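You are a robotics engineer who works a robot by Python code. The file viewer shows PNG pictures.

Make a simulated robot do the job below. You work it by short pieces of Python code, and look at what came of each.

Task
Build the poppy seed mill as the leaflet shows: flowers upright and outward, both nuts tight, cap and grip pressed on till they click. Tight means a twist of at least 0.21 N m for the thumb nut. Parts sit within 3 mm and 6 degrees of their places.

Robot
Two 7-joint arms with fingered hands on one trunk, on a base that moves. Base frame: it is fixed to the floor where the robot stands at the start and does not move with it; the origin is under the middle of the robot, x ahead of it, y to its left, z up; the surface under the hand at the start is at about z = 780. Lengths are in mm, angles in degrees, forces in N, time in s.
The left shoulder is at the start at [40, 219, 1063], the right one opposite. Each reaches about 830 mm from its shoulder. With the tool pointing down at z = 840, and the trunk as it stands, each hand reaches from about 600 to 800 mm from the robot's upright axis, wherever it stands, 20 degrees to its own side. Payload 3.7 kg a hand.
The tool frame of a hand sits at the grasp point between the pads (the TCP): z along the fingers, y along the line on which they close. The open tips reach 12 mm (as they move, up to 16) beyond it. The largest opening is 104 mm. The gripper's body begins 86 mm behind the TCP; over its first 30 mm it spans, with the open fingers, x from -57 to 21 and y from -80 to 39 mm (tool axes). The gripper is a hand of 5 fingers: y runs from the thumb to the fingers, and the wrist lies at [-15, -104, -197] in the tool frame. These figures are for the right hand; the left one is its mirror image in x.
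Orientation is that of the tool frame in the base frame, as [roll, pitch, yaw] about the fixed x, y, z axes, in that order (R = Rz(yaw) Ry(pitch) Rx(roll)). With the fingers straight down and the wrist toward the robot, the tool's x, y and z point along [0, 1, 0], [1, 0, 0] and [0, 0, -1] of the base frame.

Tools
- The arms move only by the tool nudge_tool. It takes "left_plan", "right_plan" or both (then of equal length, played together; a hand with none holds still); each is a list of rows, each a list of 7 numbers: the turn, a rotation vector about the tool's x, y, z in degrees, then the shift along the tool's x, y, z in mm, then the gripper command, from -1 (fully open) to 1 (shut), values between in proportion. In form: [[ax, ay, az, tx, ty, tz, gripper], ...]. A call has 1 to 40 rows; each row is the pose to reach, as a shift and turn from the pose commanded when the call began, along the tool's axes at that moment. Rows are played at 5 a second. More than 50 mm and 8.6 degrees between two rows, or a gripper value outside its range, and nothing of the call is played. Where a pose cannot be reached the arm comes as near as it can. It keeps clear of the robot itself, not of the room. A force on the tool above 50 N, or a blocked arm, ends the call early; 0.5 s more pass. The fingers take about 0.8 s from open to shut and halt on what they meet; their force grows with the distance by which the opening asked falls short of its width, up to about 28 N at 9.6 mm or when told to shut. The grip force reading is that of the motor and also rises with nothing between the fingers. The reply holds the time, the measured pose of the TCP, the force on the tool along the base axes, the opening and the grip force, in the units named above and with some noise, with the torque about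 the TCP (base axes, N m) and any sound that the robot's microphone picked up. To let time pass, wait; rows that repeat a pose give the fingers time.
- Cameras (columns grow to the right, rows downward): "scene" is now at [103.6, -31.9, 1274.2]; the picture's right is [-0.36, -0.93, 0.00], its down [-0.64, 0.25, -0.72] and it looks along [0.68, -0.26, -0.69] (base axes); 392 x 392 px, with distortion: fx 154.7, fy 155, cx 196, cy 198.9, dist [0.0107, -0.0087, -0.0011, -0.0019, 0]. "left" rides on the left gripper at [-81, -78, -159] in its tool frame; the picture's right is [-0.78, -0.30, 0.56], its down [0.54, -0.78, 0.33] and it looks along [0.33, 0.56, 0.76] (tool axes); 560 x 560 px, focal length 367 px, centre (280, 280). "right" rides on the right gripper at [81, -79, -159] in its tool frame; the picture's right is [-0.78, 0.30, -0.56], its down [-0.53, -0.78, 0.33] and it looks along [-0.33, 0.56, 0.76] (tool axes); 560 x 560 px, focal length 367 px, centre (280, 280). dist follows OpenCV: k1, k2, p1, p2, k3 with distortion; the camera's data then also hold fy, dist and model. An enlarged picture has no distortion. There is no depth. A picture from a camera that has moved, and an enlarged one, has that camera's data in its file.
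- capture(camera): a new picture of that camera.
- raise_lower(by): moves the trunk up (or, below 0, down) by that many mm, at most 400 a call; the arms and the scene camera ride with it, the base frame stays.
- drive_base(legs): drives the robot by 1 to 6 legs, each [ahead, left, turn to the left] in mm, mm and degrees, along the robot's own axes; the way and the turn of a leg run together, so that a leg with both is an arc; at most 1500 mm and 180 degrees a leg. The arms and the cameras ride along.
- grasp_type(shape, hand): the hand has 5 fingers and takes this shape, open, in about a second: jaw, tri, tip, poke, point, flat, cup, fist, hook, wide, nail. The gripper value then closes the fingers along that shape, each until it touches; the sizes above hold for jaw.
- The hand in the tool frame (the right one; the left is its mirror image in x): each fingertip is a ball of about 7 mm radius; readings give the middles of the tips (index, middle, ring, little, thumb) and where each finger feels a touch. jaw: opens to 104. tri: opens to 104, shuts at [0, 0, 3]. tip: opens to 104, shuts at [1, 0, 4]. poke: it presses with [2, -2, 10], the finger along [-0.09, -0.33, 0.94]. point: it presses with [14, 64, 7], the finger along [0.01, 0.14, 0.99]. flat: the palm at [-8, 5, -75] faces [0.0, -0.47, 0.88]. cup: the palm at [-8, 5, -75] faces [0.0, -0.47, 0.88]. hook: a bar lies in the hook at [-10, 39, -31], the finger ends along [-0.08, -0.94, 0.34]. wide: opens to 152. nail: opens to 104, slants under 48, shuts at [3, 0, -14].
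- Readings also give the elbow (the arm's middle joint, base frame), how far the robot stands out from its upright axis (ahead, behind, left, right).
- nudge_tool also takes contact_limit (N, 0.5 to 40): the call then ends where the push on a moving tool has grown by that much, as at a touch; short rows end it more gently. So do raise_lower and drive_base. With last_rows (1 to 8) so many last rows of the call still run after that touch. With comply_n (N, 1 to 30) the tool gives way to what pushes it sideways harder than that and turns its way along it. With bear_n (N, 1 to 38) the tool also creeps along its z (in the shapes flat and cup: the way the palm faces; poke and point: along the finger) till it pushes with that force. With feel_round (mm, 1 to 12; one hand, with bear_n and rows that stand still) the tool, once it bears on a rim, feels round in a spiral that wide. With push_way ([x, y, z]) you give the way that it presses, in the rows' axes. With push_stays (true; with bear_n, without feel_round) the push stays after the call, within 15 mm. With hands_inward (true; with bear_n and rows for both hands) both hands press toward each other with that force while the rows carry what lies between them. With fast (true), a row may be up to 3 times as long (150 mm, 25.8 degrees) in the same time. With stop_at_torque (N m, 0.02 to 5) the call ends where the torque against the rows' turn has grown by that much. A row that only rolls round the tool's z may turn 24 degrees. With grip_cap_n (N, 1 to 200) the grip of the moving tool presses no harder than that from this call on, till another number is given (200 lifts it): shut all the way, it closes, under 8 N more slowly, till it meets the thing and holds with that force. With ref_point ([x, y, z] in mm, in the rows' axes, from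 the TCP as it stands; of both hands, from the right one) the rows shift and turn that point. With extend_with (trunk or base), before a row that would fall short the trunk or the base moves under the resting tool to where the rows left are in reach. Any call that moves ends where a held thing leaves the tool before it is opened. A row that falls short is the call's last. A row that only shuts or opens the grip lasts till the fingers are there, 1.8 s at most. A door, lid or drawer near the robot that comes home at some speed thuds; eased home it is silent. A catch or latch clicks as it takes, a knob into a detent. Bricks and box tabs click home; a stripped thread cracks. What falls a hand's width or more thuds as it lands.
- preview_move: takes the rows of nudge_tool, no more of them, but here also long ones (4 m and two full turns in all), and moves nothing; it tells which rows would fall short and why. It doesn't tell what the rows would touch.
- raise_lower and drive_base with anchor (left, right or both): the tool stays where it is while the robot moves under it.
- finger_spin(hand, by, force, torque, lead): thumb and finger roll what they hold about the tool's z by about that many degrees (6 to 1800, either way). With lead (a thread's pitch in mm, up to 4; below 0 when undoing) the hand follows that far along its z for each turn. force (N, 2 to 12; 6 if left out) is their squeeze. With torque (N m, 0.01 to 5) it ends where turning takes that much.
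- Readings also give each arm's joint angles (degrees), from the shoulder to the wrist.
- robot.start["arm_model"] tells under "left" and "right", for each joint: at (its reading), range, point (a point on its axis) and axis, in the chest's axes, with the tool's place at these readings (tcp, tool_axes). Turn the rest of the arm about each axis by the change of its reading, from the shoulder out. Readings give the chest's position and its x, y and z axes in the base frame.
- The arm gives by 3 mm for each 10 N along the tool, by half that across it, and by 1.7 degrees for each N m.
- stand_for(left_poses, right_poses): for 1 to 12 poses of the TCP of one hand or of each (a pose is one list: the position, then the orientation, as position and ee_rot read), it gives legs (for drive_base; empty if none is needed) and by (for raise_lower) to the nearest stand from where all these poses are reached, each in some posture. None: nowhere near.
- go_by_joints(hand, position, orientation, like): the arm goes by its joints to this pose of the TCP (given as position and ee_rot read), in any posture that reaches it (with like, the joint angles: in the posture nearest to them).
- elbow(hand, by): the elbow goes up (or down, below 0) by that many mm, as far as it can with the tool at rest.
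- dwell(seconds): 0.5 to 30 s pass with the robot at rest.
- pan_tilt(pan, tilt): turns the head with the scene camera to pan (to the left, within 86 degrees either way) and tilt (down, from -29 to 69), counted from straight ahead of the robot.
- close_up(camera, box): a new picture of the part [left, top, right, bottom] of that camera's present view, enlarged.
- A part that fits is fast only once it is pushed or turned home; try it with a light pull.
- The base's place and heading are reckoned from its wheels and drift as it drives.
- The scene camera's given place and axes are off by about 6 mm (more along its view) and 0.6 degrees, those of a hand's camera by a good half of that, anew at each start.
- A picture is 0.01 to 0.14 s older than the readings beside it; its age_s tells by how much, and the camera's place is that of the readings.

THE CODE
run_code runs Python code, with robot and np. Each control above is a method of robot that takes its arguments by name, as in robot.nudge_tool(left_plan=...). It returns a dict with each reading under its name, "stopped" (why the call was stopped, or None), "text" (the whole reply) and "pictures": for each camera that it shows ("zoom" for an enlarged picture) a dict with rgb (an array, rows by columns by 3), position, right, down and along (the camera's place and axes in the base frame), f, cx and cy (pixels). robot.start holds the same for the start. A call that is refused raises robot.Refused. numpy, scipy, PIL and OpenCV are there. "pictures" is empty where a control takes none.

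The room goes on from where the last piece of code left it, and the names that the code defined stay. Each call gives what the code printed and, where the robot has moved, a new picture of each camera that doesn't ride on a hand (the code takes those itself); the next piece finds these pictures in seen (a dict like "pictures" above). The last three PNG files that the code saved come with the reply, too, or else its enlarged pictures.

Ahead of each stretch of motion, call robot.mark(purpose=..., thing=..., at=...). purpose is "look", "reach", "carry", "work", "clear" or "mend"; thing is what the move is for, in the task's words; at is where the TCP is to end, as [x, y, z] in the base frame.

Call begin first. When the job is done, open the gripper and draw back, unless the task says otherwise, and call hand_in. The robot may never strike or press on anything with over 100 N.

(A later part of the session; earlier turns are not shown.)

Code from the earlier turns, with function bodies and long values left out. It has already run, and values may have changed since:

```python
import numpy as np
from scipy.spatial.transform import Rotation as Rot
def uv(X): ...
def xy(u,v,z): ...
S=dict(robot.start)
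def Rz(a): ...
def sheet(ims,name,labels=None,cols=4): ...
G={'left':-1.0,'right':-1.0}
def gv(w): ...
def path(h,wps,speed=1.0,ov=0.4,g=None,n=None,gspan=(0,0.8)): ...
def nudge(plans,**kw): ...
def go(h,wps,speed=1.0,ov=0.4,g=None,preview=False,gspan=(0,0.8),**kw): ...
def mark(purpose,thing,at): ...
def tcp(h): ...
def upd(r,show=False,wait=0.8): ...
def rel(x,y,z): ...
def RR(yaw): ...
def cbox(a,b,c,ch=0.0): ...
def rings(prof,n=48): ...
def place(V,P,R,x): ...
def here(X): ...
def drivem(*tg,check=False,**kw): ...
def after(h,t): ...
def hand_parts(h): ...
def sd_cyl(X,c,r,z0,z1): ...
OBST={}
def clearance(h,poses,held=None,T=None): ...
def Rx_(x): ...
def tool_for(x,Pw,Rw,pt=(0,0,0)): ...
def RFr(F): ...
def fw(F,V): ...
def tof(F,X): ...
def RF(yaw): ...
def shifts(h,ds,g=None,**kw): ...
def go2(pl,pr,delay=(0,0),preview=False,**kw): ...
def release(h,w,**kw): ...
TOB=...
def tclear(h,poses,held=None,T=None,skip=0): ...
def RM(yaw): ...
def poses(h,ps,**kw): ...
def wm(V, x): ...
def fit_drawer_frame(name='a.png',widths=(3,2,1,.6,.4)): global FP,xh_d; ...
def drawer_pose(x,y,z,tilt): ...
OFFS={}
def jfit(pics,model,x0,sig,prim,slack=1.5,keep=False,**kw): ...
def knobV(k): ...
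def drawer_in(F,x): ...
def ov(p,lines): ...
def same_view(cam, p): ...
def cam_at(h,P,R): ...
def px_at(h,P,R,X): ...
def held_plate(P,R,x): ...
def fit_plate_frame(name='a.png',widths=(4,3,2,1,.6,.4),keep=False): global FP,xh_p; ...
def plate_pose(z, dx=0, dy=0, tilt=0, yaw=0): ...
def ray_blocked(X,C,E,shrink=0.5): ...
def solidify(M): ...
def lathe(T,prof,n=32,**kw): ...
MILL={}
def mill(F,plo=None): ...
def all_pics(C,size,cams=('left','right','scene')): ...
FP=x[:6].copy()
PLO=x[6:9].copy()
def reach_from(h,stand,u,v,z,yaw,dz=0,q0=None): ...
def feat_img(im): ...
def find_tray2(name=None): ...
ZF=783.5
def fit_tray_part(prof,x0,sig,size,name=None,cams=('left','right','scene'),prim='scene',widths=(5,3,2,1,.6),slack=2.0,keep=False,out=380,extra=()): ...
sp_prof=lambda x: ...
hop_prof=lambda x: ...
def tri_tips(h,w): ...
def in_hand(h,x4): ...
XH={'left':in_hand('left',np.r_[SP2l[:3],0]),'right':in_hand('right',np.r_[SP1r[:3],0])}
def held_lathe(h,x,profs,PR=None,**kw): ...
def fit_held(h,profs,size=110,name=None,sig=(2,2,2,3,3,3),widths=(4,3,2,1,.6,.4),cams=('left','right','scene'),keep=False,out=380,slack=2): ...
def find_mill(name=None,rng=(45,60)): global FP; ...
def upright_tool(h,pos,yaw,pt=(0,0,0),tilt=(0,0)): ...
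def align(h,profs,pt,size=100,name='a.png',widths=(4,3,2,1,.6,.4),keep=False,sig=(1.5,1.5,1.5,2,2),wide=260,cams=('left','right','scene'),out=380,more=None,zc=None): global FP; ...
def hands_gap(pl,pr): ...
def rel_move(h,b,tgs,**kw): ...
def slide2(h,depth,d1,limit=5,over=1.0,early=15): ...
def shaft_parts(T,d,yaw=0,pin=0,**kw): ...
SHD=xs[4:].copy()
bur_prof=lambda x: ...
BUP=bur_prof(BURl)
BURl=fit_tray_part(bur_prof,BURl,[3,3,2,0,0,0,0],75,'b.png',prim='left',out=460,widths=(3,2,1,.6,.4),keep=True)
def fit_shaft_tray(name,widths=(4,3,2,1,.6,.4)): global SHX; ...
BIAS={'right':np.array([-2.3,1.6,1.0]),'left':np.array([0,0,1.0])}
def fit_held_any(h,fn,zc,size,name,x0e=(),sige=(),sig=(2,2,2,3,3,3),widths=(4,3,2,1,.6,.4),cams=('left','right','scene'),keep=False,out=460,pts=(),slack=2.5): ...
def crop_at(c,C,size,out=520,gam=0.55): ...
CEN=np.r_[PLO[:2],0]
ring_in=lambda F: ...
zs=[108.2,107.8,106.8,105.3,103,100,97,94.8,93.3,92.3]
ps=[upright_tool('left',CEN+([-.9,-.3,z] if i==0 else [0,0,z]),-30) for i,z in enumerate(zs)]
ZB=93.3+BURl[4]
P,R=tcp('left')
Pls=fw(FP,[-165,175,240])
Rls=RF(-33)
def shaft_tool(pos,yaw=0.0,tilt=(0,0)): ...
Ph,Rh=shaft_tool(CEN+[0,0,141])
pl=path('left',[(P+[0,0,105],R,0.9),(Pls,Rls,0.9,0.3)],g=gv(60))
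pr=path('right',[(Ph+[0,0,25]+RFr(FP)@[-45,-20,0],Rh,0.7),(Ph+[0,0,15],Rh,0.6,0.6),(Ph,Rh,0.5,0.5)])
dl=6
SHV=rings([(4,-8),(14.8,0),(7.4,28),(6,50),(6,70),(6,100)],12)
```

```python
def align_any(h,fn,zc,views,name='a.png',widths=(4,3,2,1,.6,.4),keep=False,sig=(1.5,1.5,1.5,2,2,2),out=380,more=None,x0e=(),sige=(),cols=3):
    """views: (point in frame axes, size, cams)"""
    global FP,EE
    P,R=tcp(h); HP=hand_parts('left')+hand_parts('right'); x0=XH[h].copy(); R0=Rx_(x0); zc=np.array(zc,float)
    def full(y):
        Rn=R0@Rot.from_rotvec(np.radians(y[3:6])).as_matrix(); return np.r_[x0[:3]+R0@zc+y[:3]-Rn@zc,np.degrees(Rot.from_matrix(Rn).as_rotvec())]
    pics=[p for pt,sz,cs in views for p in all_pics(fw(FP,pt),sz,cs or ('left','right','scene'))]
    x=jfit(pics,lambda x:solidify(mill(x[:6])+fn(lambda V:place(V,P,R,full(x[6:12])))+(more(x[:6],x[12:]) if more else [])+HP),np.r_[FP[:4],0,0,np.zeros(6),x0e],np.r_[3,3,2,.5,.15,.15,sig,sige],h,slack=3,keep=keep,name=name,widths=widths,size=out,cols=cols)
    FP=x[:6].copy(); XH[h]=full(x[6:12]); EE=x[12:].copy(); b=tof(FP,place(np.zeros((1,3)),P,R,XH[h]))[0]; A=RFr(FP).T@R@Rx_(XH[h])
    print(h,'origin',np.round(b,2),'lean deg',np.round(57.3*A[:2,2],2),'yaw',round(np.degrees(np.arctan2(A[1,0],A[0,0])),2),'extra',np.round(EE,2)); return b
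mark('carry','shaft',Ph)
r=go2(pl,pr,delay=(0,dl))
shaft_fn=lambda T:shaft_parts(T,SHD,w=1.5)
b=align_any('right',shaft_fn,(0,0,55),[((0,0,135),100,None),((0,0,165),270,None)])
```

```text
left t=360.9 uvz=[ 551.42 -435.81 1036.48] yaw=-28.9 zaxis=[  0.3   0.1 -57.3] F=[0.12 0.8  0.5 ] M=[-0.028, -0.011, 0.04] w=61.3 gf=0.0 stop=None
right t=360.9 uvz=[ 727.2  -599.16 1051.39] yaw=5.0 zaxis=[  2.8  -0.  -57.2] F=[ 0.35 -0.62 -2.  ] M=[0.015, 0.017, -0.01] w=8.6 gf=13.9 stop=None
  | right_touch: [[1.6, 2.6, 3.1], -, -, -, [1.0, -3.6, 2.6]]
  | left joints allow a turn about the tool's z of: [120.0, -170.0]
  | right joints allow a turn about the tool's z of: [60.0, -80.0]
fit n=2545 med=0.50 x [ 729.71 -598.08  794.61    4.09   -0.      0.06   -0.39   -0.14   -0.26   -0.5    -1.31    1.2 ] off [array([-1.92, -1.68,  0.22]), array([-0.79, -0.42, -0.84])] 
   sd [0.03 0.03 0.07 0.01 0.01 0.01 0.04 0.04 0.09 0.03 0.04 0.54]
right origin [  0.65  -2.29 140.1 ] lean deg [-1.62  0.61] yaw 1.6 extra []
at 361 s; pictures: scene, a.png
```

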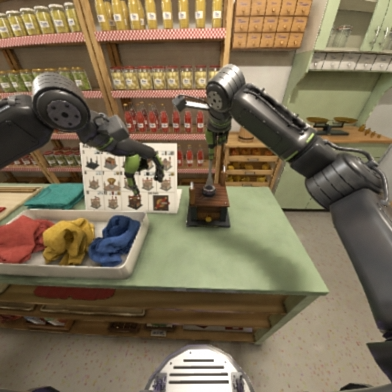

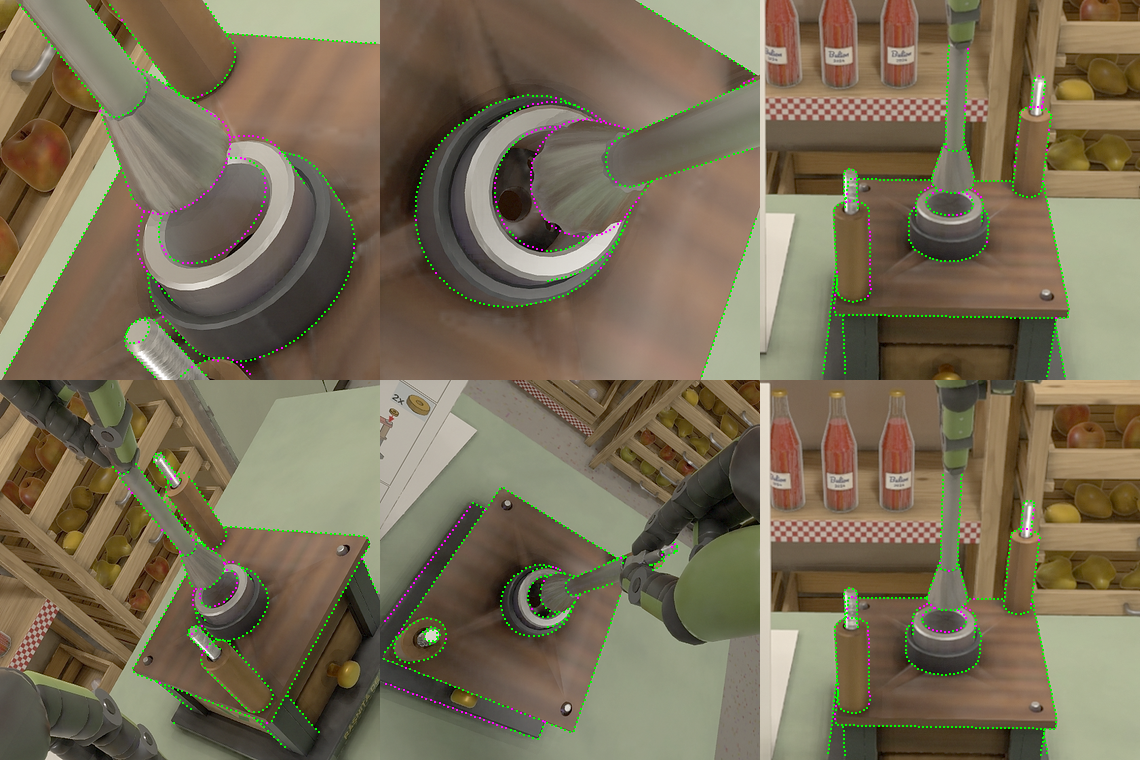

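```python
ZB=124.4; MILL['burr']=lambda F:[lathe(lambda V:fw(F,V+PLO-[0,0,0.7]),pr,grp='burr') for pr in BUP]
zs=[137,133,129,125,121,116.5,112,107.5,104,102,100,98,96,94,92.5]
ps=[shaft_tool(CEN+[0.4,-0.7,z],0.8,(-0.3,-0.8)) if i==0 else shaft_tool(CEN+[0,0,z]) for i,z in enumerate(zs)]
mark('carry','shaft',ps[-1][0])
r=poses('right',ps,contact_limit=3)
b=align_any('right',shaft_fn,(0,0,75),[((0,0,135),100,None),((0,0,150),270,None)],keep=True)
```

```text
right t=364.4 uvz=[ 729.06 -601.74 1005.36] yaw=3.1 zaxis=[  0.9   0.6 -57.3] F=[ 0.13 -0.06 -1.6 ] M=[0.042, -0.026, -0.03] w=9.2 gf=13.8 stop=None
  | right_touch: [[3.0, 4.5, 3.1], -, -, -, [2.0, -3.3, 2.5]]
  | right joints allow a turn about the tool's z of: [60.0, -90.0]
fit n=2367 med=0.47 x [ 728.72 -600.03  794.42    4.     -0.01    0.05    0.51    0.77   -1.24    0.19    0.53   -1.88] off [array([-0.71,  0.06,  0.3 ]), array([ 0.43,  1.57, -0.77])] 
   sd [0.03 0.03 0.06 0.01 0.01 0.01 0.04 0.04 0.1  0.04 0.06 0.62]
right origin [-0.15 -0.87 95.48] lean deg [ 0.75 -0.34] yaw -2.09 extra []
at 364 s; pictures: scene, a.png
```

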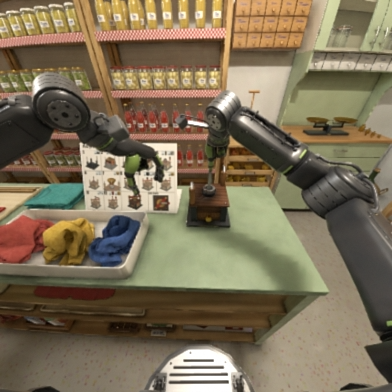

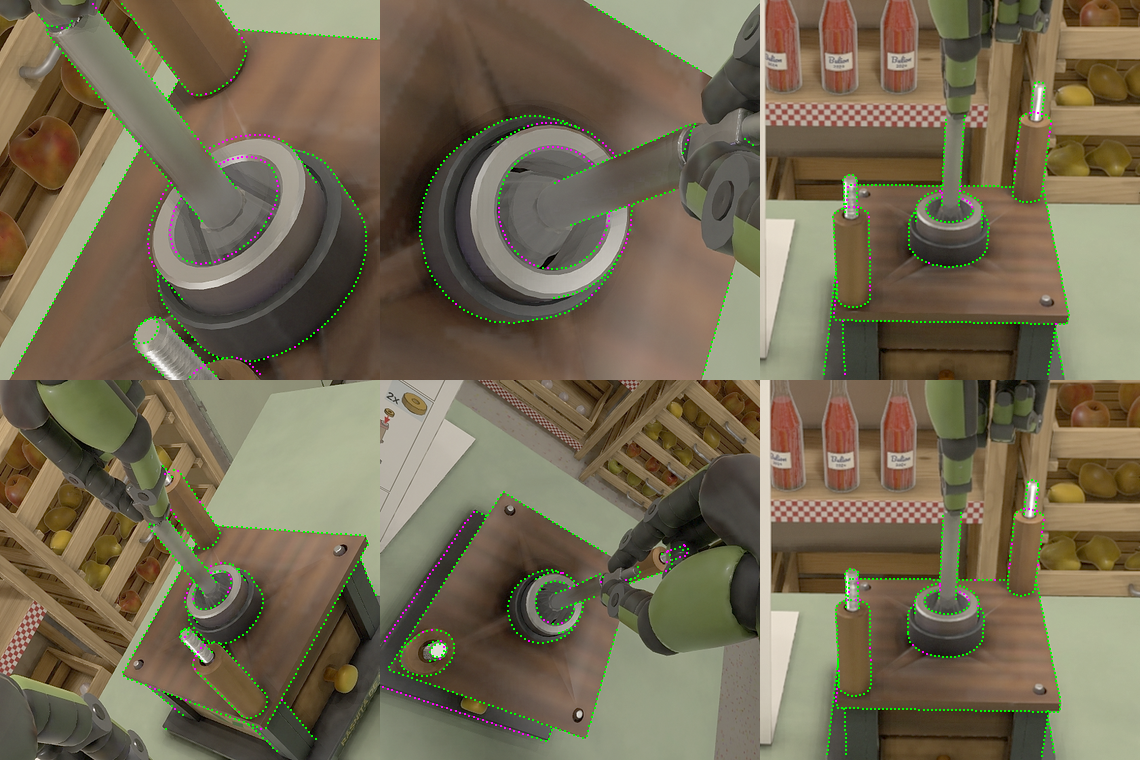

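```python
r=shifts('right',[[-0.5,0.3,-z] for z in (1,2,3,4)],contact_limit=3.5)
MILL['burr']=lambda F:[lathe(lambda V:fw(F,V+PLO-[0,0,1.6]),pr,grp='burr') for pr in BUP]; ZB=123.5
b=align_any('right',shaft_fn,(0,0,75),[((0,0,135),100,None),((0,0,150),270,None),((0,0,200),70,('left','right'))],keep=True)
```

```text
right t=366.0 uvz=[ 728.38 -601.36 1003.16] yaw=3.2 zaxis=[  1.    0.6 -57.3] F=[-0.3  -0.33  0.3 ] M=[0.029, -0.021, 0.02] w=9.2 gf=13.9 stop=stopped in row 4 (right hand): the force on the tool changed by as much as was asked; the commanded pose now lies on the row's line, as far along as the tool got
  | right_touch: [[3.6, 2.8, 3.6], -, -, -, [2.2, -4.3, 2.1]]
  | right joints allow a turn about the tool's z of: [70.0, -90.0]
  | stopped in row 4 (right hand): the force on the tool changed by as much as was asked; the commanded pose now lies on the row's line, as far along as the tool got
fit n=2889 med=0.46 x [ 729.35 -600.32  794.44    4.07   -0.04   -0.04    0.33    0.     -0.3    -0.5    -0.81   -2.2 ] off [array([-1.47,  0.43,  0.19]), array([ 0.2 ,  1.98, -0.98])] 
   sd [0.03 0.03 0.06 0.01 0.01 0.01 0.04 0.04 0.08 0.03 0.04 0.51]
right origin [-0.25 -0.53 93.56] lean deg [-0.01  0.18] yaw -4.27 extra []
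at 366 s; pictures: scene, a.png
```

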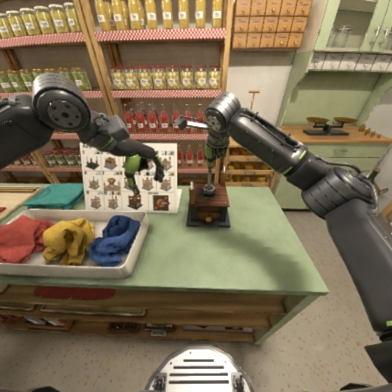

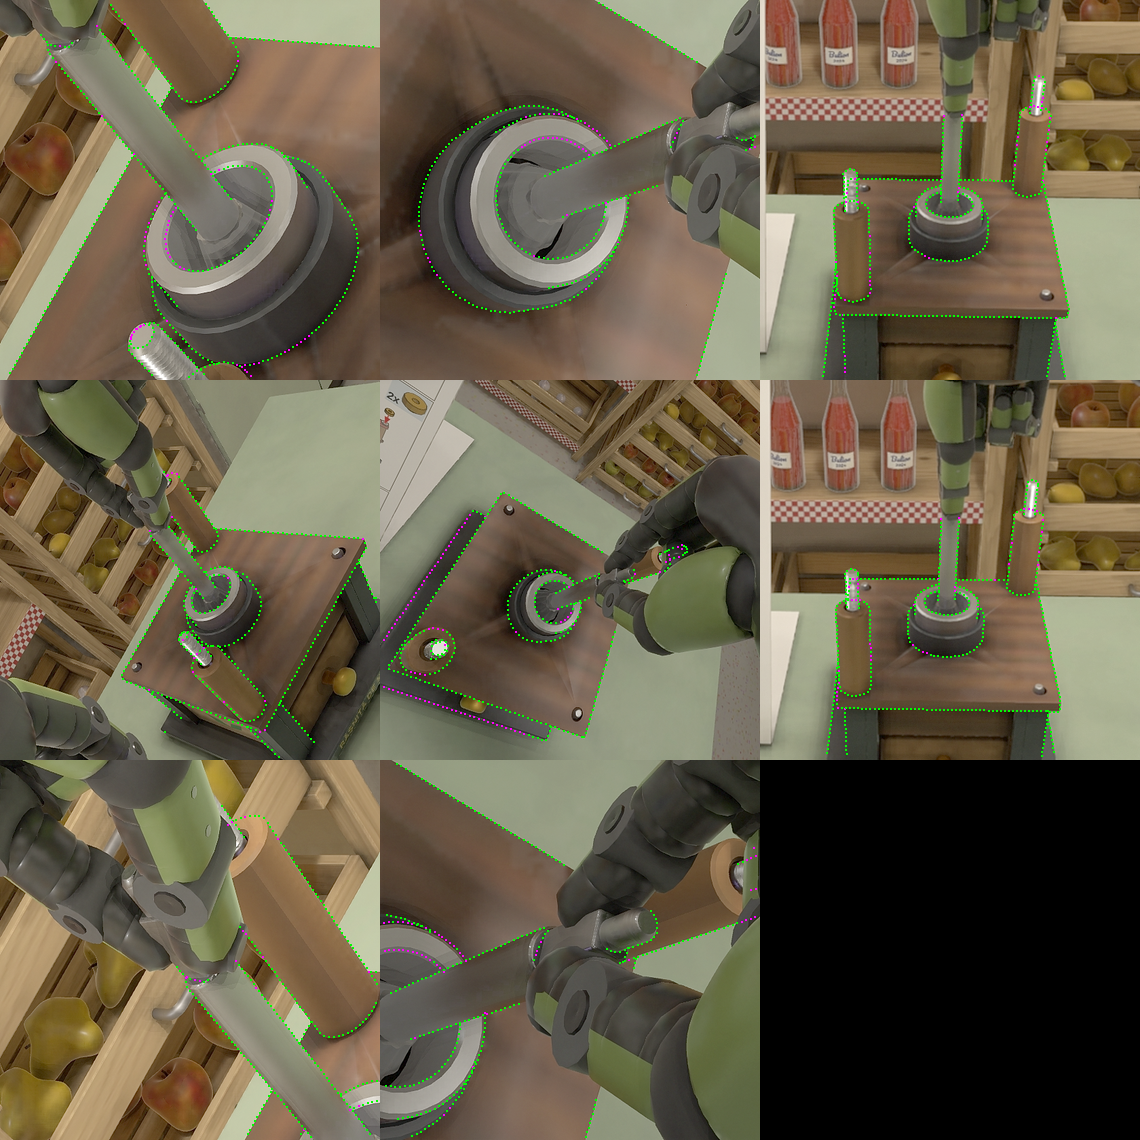

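```python
release('right',34,thing='shaft')
P,R=tcp('right'); Pcr=rel(470,-240,1040)
OBST['shaft']=lambda X: sd_cyl(X,CEN[:2],6,93,224)
wp=[(P+[0,0,48],R,0.7),(Pcr,RR(65),0.9,0.3)]
clearance('right',path('right',wp)); mark('clear','shaft',Pcr)
r=go('right',wp)
SHP=np.r_[CEN[:2],93.4,0,0,0]
def shaft_in(F,s): return shaft_parts(lambda V:fw(F,np.array(V,float)@Rot.from_rotvec(np.radians([s[3],s[4],0])).as_matrix().T+s[:3]),SHD,s[5])
HP=hand_parts('left')+hand_parts('right')
pics=all_pics(fw(FP,[0,0,150]),250)+all_pics(fw(FP,[0,0,205]),60,('left','right'))
x=jfit(pics,lambda x:solidify(mill(x[:6])+shaft_in(x[:6],x[6:])+HP),np.r_[FP[:4],0,0,SHP],np.r_[3,3,2,.5,.15,.15,.4,.4,1,1,1,5],'left',slack=3,name='a.png',widths=(4,3,2,1,.6,.4),size=460)
SHP=x[6:].copy(); print(SHP)
```

```text
right t=367.5 uvz=[ 728.49 -601.53 1002.94] yaw=3.2 zaxis=[  0.9   0.6 -57.3] F=[0.43 0.27 0.3 ] M=[-0.007, 0.019, -0.02] w=33.1 gf=0.1 stop=None
  | left_mean force: [-0.12, -0.06, 0.12]
  | right_mean force: [0.07, 0.0, 0.23]
  | right joints allow a turn about the tool's z of: [70.0, -90.0]
clearance {('hand', 'shaft'): (10.2, 1)}
right t=372.2 uvz=[ 603.13 -801.4  1040.68] yaw=71.5 zaxis=[ -0.1  -0.2 -57.3] F=[0.47 0.18 0.  ] M=[0.0, 0.0, 0.02] w=33.1 gf=0.1 stop=None
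  | right joints allow a turn about the tool's z of: [200.0, -70.0]
fit n=1837 med=0.37 x [ 727.94 -600.51  795.48    4.1    -0.02    0.17    0.14   -0.32   92.43    0.03    0.01   -2.53] off [array([ 0.67,  4.94, -0.62]), array([ 0.55,  2.13, -1.3 ])] 
   sd [0.08 0.05 0.07 0.01 0.02 0.02 0.05 0.04 0.04 0.02 0.03 0.6 ]
[ 0.14 -0.32 92.43  0.03  0.01 -2.53]
at 372 s; pictures: scene, a.png
```

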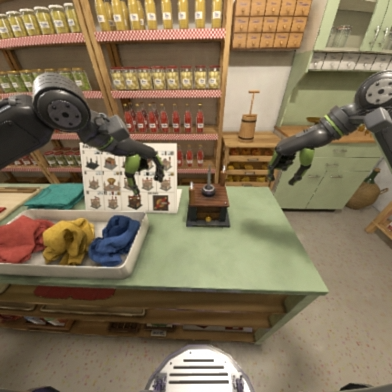

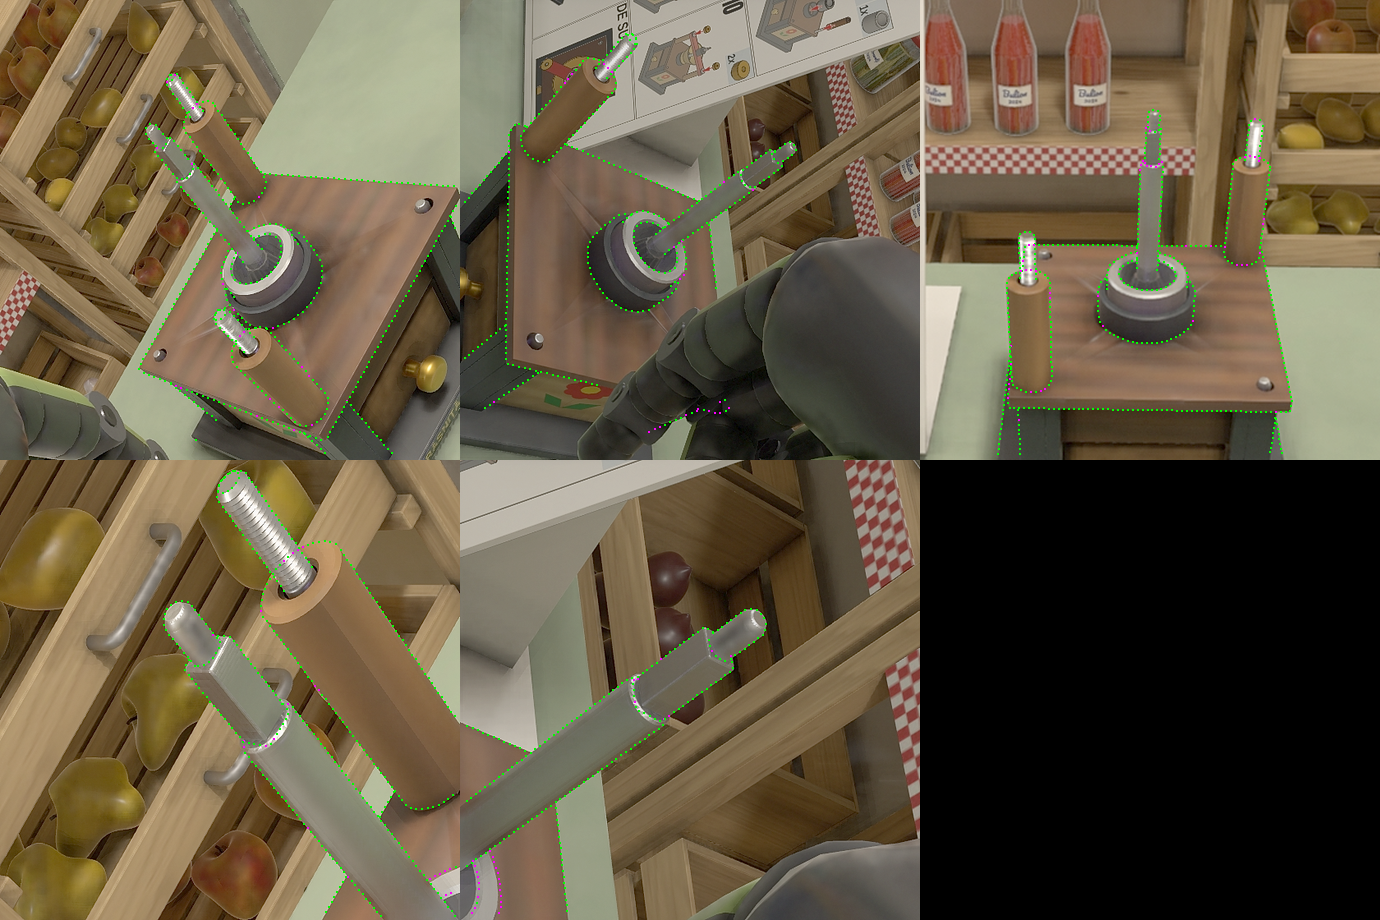

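```python
FP=x[:6].copy()
MILL['shaft']=lambda F:shaft_in(F,SHP)
tg=(5,480,0)
mark('reach','hopper',after('left',tg))
r=upd(robot.grasp_type(shape='tri',hand='right')); G['right']=-1.0
r=drivem(tg)
find_tray2()
hop_prof=lambda x:[[(x[3]-.4,x[4]),(x[3],x[4]-.8),(x[5]-.6,x[6])],[(x[5]-.6,0),(x[5],.6),(x[5],x[6]-1),(x[5]-1,x[6])],[(x[7],x[4])]]
C=here(xy(536.6,678.7,810)); HP=hand_parts('left')+hand_parts('right')
def hop_parts(T,x,**kw):
    M=[lathe(T,pr,n=48,**kw) for pr in hop_prof(x)]; M[2]['grp']=M[0]['grp']='hop'; return M
pics=all_pics(C,130)
HOP=jfit(pics,lambda x:solidify(hop_parts(lambda V:wm(V,np.r_[x[:3],0]),x)+HP),np.array([536.6,678.7,ZF,49.8,50,25.5,11.5,47.6]),np.array([3,3,.3,1,2,1,2,1]),'scene',slack=2.5,name='a.png',widths=(3,2,1.2,.8,.5),size=560)
def bar_parts(T,d,**kw):
    L,W,H,r1,r2=d; return [dict(V=T(cbox(L,W,H,0.7)+[0,0,H/2]),solid=True,grp='bar',**kw)]+[lathe(lambda V,s=s:T(V+[s*89.4,0,0]),[(r2 if s==0 else r1,H)],n=24,grp='bar',**kw) for s in (-1,0,1)]
pics=all_pics(here(xy(578.5,285.8,790)),250)
xb=jfit(pics,lambda x:solidify(bar_parts(lambda V:wm(V,x[:4]),x[4:])+HP),np.array([578.5,285.8,ZF,0,206,25.5,10.8,4.65,6.4]),np.array([3,3,.3,1,4,1,1,.3,.3]),'scene',slack=2.5,name='b.png',widths=(4,3,2,1.2,.8,.5),size=560)
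```

```text
legs [[-31.9, 1111.1, -2.6]] umax 62
-> [ 21.58 464.5   -0.42] t 378.7 stopped None
tray 0.85 -1.5 [  6.4 -16.9]
tray 0.86 -0.1 [ 0.  -0.1]
base on map [ 27.76 464.24  -2.02]
fit n=879 med=0.55 x [539.77 679.78 783.53  48.02  47.72  27.87  12.06  48.03] off [array([-1.67, -0.87,  0.92]), array([-1.39,  0.4 ,  3.92])] 
   sd [0.26 0.14 0.3  0.04 0.07 0.05 0.06 0.04]
fit n=524 med=0.07 x [578.78 285.92 783.38  -0.03 205.01  26.44  10.65   4.67   6.47] off [array([-0.92, -0.3 ,  0.35]), array([0.11, 2.56, 0.25])] 
   sd [0.25 0.11 0.27 0.02 0.16 0.06 0.12 0.05 0.06]
at 379 s; pictures: scene, a.png, b.png
```

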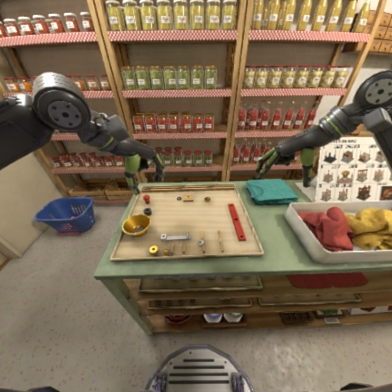

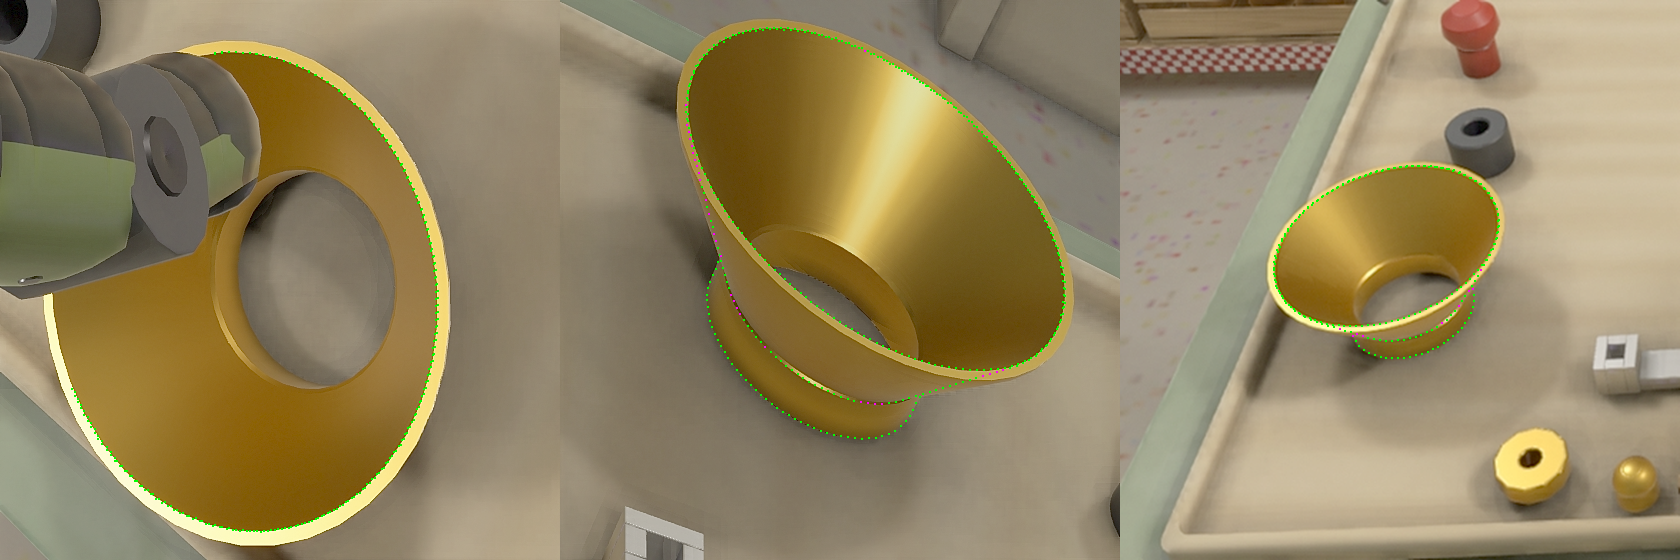

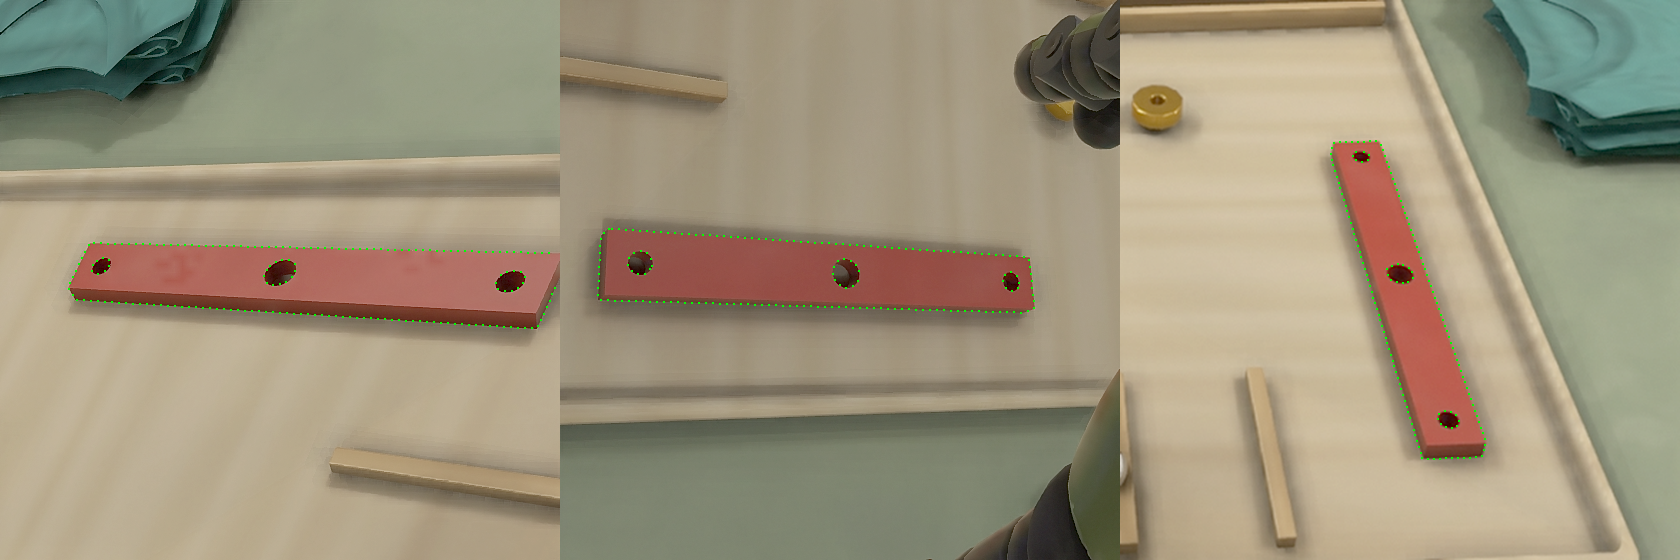

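```python
BARX=xb[:4].copy(); BARD=xb[4:].copy()
hop_prof=lambda x:[[(x[3],x[4]),(x[8],x[6])],[(x[5]-.8,0),(x[5],.8),(x[5],x[6]-1),(x[5]-1,x[6])],[(x[7],x[4])]]
pics=all_pics(C,130)
HOP=jfit(pics,lambda x:solidify(hop_parts(lambda V:wm(V,np.r_[x[:3],0]),x)+HP),np.r_[HOP[:3],50.7,47.7,27.9,12,48,26.3],np.array([3,3,.3,1,2,1,2,1,1]),'scene',slack=2.5,keep=False,name='a.png',widths=(2,1.2,.8,.5),size=560) if False else None
x0=np.r_[538.5,679.3,ZF,50.7,47.7,27.9,12,48,26.3]
OFFS[('scene','left')]=xy(-0.5,-0.4,0.9); OFFS[('scene','right')]=xy(-0.2,0.9,3.9)
HOP=jfit(pics,lambda x:solidify(hop_parts(lambda V:wm(V,np.r_[x[:3],0]),x)+HP),x0,np.array([3,3,.3,1,2,1,2,1,1]),'scene',slack=2.5,keep=True,name='a.png',widths=(1.5,1.2,.8,.5),size=560)
```

```text
fit n=902 med=0.44 x [539.45 679.69 783.53  50.59  47.85  27.92  14.05  48.01  28.26] off [array([-1.43, -0.81,  0.56]), array([-0.97,  1.07,  3.31])] 
   sd [0.26 0.14 0.3  0.05 0.07 0.06 0.17 0.04 0.15]
at 379 s; pictures: a.png
```

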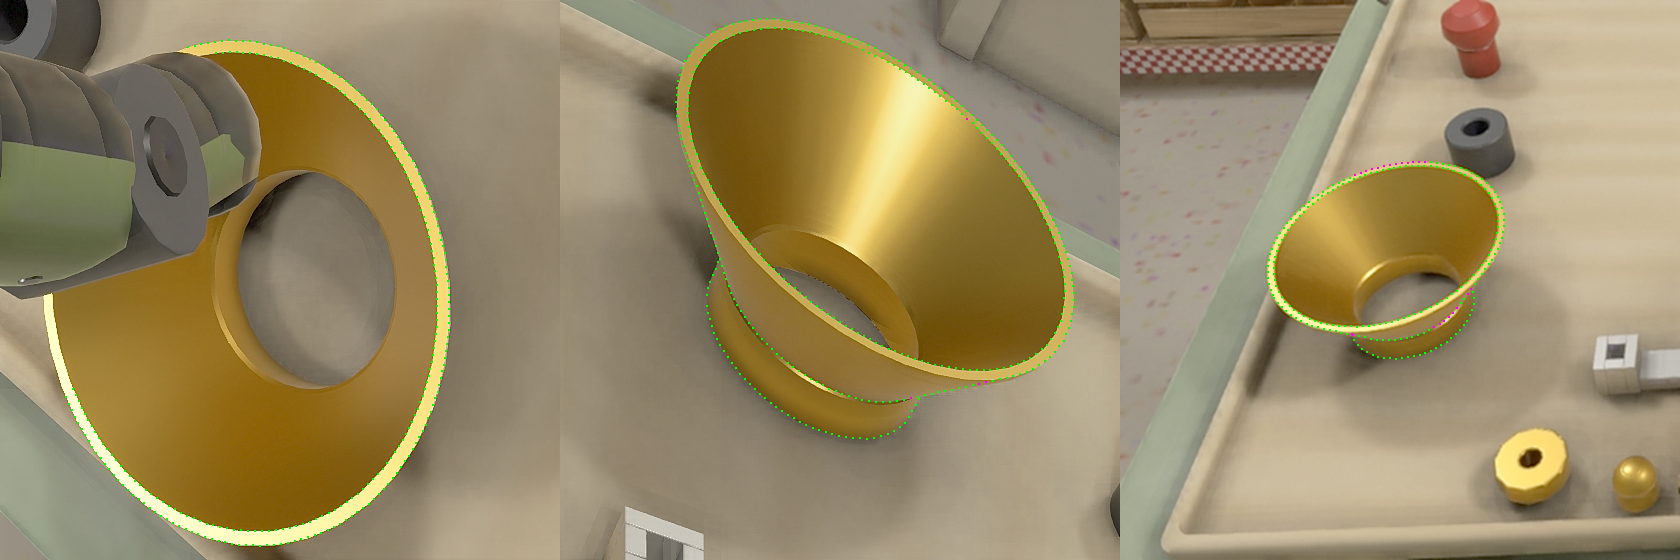

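```python
HOPP=hop_prof(HOP); HOPP[0]=[(50.6,47.8),(26.6,12)]; HOPP[1]=[(27.1,0),(27.9,.8),(27.9,11.2),(27.1,12)]
def hop_fn(T,**kw):
    M=[lathe(T,pr,n=48,**kw) for pr in HOPP]; M[2]['grp']=M[0]['grp']='hop'; return M
Rl=RM(0); Rr=RM(90)
Pl=wm([[0,0,47.8-2.5]],np.r_[HOP[:3],0])[0]; Pr=wm([[0,0,12.8]],BARX)[0]
pl=path('left',[(Pl+[0,0,70],Rl),(Pl+[0,0,24],Rl,0.6,0.55)],g=-1); pr=path('right',[(Pr+[0,0,70],Rr),(Pr+[0,0,28],Rr,0.6,0.55)],g=gv(44))
TOB['hopper']=lambda q:sd_cyl(q,HOP[:2],50.6,783.5,831.3)
tclear('left',pl+[(Pl,Rl)],T=tri_tips('left',104)); tclear('right',pr+[(Pr,Rr)],T=tri_tips('right',44)); print('gap',hands_gap(pl,pr))
go2(pl+[(Pl,Rl,-1)],pr+[(Pr,Rr,0)],preview=True)
mark('reach','hopper',Pl)
r=go2(pl,pr); print(S['left_fingertips'],S['right_fingertips'])
def fit_on_tray(h,fn,x4,zc,size,name,sig=(3,3,2,0),widths=(4,3,2,1,.6,.4),keep=False,out=460,cams=('left','right','scene'),pts=()):
    HP=hand_parts('left')+hand_parts('right'); pics=all_pics(wm([zc],x4)[0],size,cams)
    for pt,sz,cs in pts: pics+=all_pics(wm([pt],x4)[0],sz,cs)
    x=jfit(pics,lambda x:solidify(fn(lambda V:wm(V,x))+HP),np.array(x4,float),np.array(sig,float),h,slack=3,keep=keep,name=name,widths=widths,size=out)
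    XH[h]=in_hand(h,x); print(h,'origin in tool',np.round(XH[h][:3],2),'x axis in tool',round(np.degrees(np.arctan2(Rx_(XH[h])[1,0],Rx_(XH[h])[0,0])),1)); return x
HOPl=fit_on_tray('left',hop_fn,np.r_[HOP[:3]+uv(OFFS[('scene','left')]),0],(0,0,30),135,'a.png',widths=(2,1.5,1,.6,.4))
bar_fn=lambda T,**kw:bar_parts(T,BARD,**kw)
BARr=fit_on_tray('right',bar_fn,BARX,(0,0,5),250,'b.png',sig=(3,3,2,1))
```

```text
clearance {('hand', 'hopper'): (0.7, 11), ('hand', 'collar'): (23.2, 11)}
clearance {('hand', 'bar'): (7.4, 11), ('hand', 'floor'): (1.2, 11)}
gap 243.6
11 every row is in reach
left t=381.8 uvz=[484.71 733.31 854.55] yaw=5.6 zaxis=[  0.    0.1 -57.3] F=[-0.23 -0.52  1.  ] M=[-0.022, 0.056, -0.02] w=103.9 gf=0.2 stop=None
right t=381.8 uvz=[561.44 343.31 823.7 ] yaw=95.4 zaxis=[ -0.1   0.  -57.3] F=[-0.27  0.43 -1.  ] M=[0.017, -0.015, 0.0] w=43.5 gf=0.0 stop=None
  | left joints allow a turn about the tool's z of: [200.0, -130.0]
  | right joints allow a turn about the tool's z of: [230.0, -50.0]
[[-9.8, 58.3, 3.3], [9.3, 58.7, 3.6], [25.5, -7.5, -56.1], [35.9, -8.0, -61.2], [0.5, -58.9, 1.8]] [[8.2, 29.2, 4.2], [-8.1, 28.8, 3.9], [-24.8, -7.1, -55.1], [-35.2, -8.3, -61.5], [0.1, -29.4, 2.8]]
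fit n=595 med=0.48 x [539.18 678.37 784.86   0.  ] off [array([-0.59,  3.55, -0.28]), array([-0.2 ,  1.28, -0.97])] 
   sd [0.03 0.02 0.06 0.  ]
left origin in tool [-0.59 -1.76 69.68] x axis in tool 90.0
fit n=246 med=0.05 x [579.45 288.58 783.31   0.01] off [array([-0.11, -2.8 , -0.5 ])] 
   sd [0.05 0.1  0.22 0.03]
right origin in tool [-0.04  5.28 40.39] x axis in tool 179.8
at 382 s; pictures: scene, a.png, b.png
```

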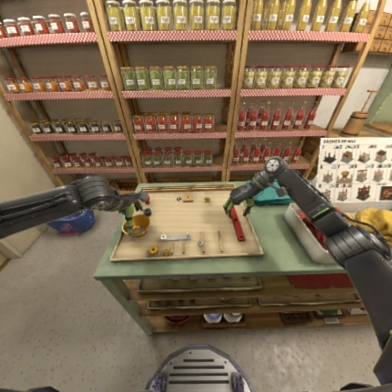

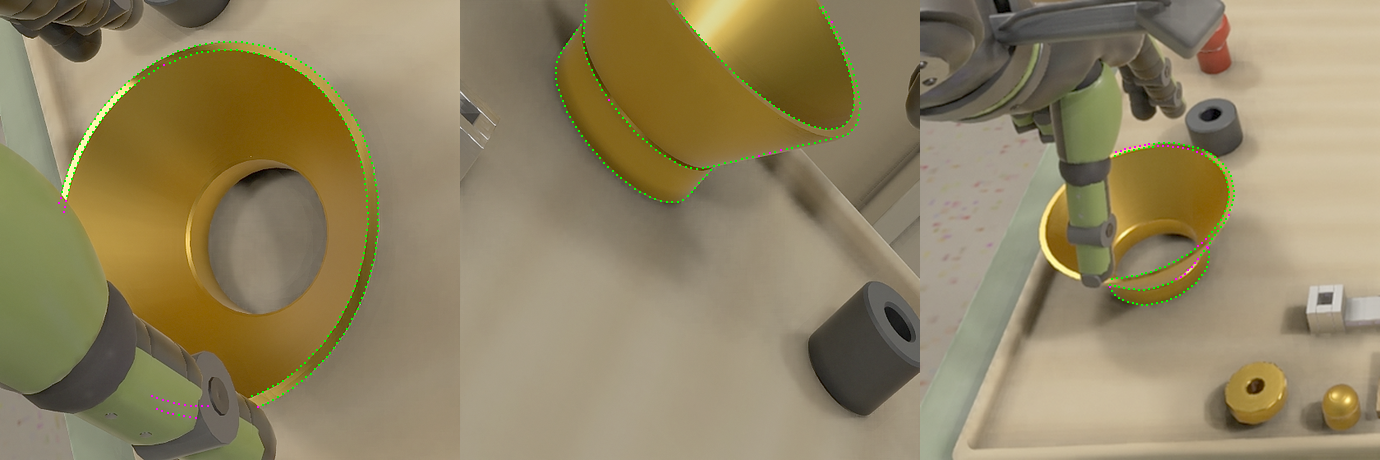

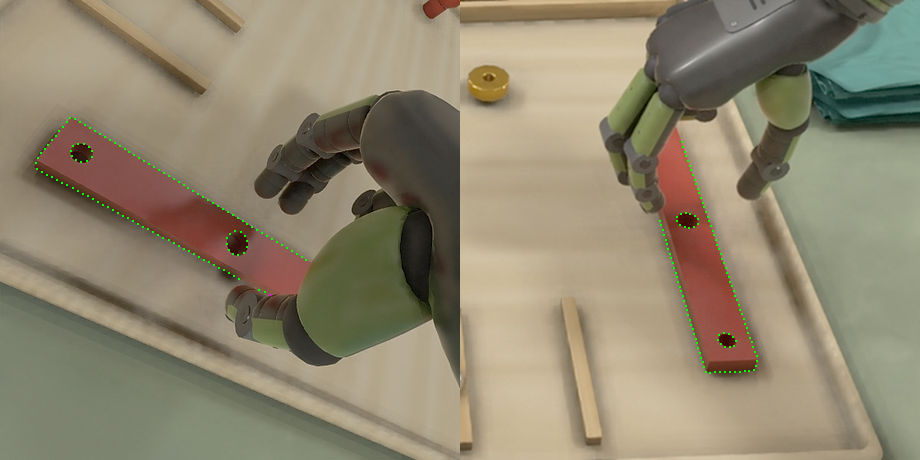

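```python
def to_grasp(h,want,R=None,pt=(0,0,0)):
    """TCP pose at which the part's point pt lies at want in the tool (by the last fit)"""
    P0,R0=tcp(h); R=R0 if R is None else R; O=place(np.array([pt],float),P0,R0,XH[h])[0]; return O-R@np.array(want,float),R
Pl,Rl=to_grasp('left',(0,0,45.3),Rl); Pr,Rr=to_grasp('right',(-2.3,1.6,12.6),Rr)
def lin(h,P1,R1,fr,xyfirst=0.4):
    P0,R0=tcp(h); dr=Rot.from_matrix(R1@R0.T).as_rotvec(); out=[]
    for f in fr:
        g_=min(1,f/xyfirst); P=np.r_[P0[:2]+(P1-P0)[:2]*g_,P0[2]+(P1-P0)[2]*f]; out.append((P,Rot.from_rotvec(dr*g_).as_matrix()@R0,G[h]))
    return out
fr=[.1,.27,.45,.6,.74,.86,.95,1]
r=go2(lin('left',Pl,Rl,fr),lin('right',Pr,Rr,fr),contact_limit=2)
HOPl=fit_on_tray('left',hop_fn,HOPl,(0,0,30),135,'a.png',widths=(2,1.5,1,.6,.4),keep=True)
BARr=fit_on_tray('right',bar_fn,BARr,(0,0,5),250,'b.png',sig=(3,3,2,1))
```

```text
left t=384.1 uvz=[482.18 733.37 830.87] yaw=5.6 zaxis=[  0.    0.1 -57.3] F=[ 0.13 -0.06 -0.5 ] M=[0.006, 0.013, -0.01] w=103.9 gf=0.0 stop=stopped in row 8 (right hand): the force on the tool changed by as much as was asked; the commanded pose now lies on the row's line, as far along as the tool got
right t=384.1 uvz=[560.01 348.29 799.15] yaw=95.7 zaxis=[ -0.    0.1 -57.3] F=[ 1.52 -0.05  0.9 ] M=[0.017, 0.039, 0.02] w=43.7 gf=0.2 stop=stopped in row 8 (right hand): the force on the tool changed by as much as was asked; the commanded pose now lies on the row's line, as far along as the tool got
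  | right_touch: [-, -, -, -, [3.8, -33.9, 11.5]]
  | left joints allow a turn about the tool's z of: [210.0, -120.0]
  | right joints allow a turn about the tool's z of: [230.0, -50.0]
  | stopped in row 8 (right hand): the force on the tool changed by as much as was asked; the commanded pose now lies on the row's line, as far along as the tool got
fit n=314 med=0.46 x [539.29 678.87 785.89   0.  ] off [array([-0.63,  0.57, -1.77])] 
   sd [0.04 0.02 0.07 0.  ]
left origin in tool [-0.39  0.86 44.98] x axis in tool 90.0
fit n=241 med=0.07 x [580.94 288.4  784.7   -0.13] off [array([-1.42, -3.05, -2.15])] 
   sd [0.05 0.09 0.18 0.04]
right origin in tool [-2.46  0.01 14.44] x axis in tool -179.8
at 384 s; pictures: scene, a.png, b.png
```

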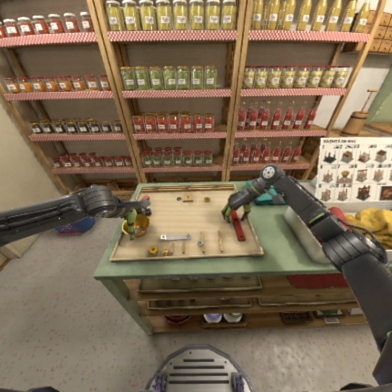

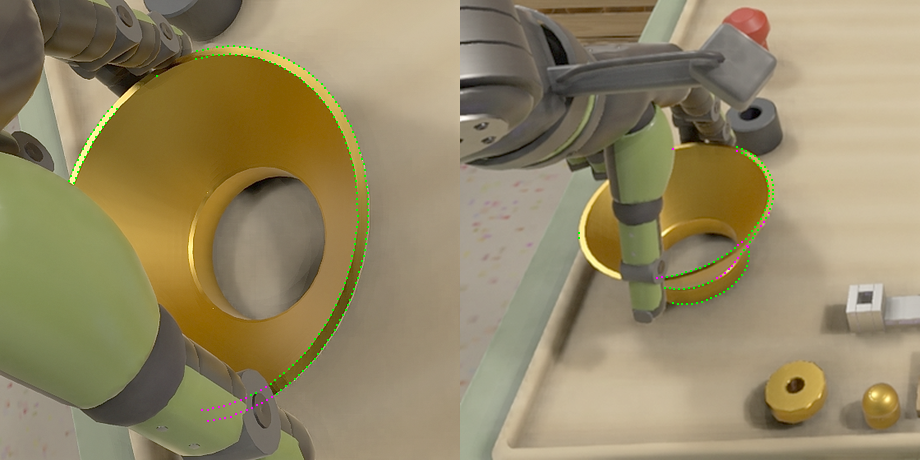

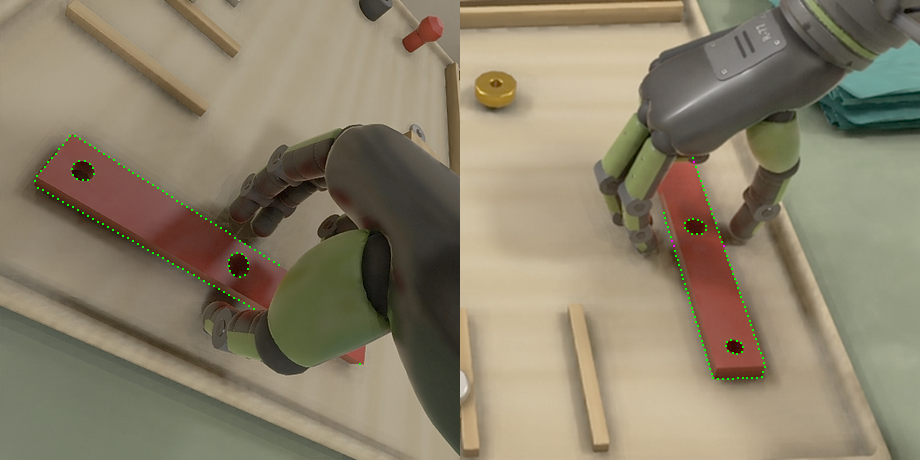

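```python
BIAS['right']=np.array([-2.0,1.6,2.9])
r=nudge({'left':[[0,0,0,0,0,0,1]],'right':[[0,0,0,0,-0.8,-0.2,1]]},grip_cap_n=16)
print(S['left_fingertips'],S['right_fingertips'])
ims=[crop_at('left',tcp('left')[0],130),crop_at('right',tcp('right')[0],80),crop_at('scene',tcp('right')[0],90)]
sheet(ims,'a.png',cols=3)
```

```text
left t=385.4 uvz=[482.02 733.34 831.1 ] yaw=5.6 zaxis=[ -0.1   0.  -57.3] F=[-0.97 -0.81  0.  ] M=[-0.057, 0.064, 0.0] w=91.4 gf=15.7 stop=None
right t=385.4 uvz=[558.27 347.19 798.79] yaw=95.8 zaxis=[ -0.1   0.  -57.3] F=[-0.15 -0.17  0.5 ] M=[0.041, 0.005, 0.02] w=22.8 gf=15.9 stop=None
  | left_touch: [[-8.8, 50.7, -4.1], [8.1, 48.8, -3.6], -, -, [-0.6, -48.3, -2.6]]
  | right_touch: [[9.3, 13.2, 3.6], [-9.3, 13.1, 4.5], -, -, [0.0, -12.4, 2.8]]
  | left joints allow a turn about the tool's z of: [210.0, -120.0]
  | right joints allow a turn about the tool's z of: [230.0, -50.0]
[[-8.9, 56.3, 3.1], [9.4, 52.1, 4.0], [26.1, -7.1, -61.3], [35.5, -8.4, -66.0], [0.2, -52.8, 3.2]] [[8.3, 17.5, 4.3], [-8.4, 16.6, 4.7], [-25.2, -7.1, -58.0], [-36.7, -7.5, -63.7], [0.1, -19.0, 2.7]]
at 385 s; pictures: scene, a.png
```

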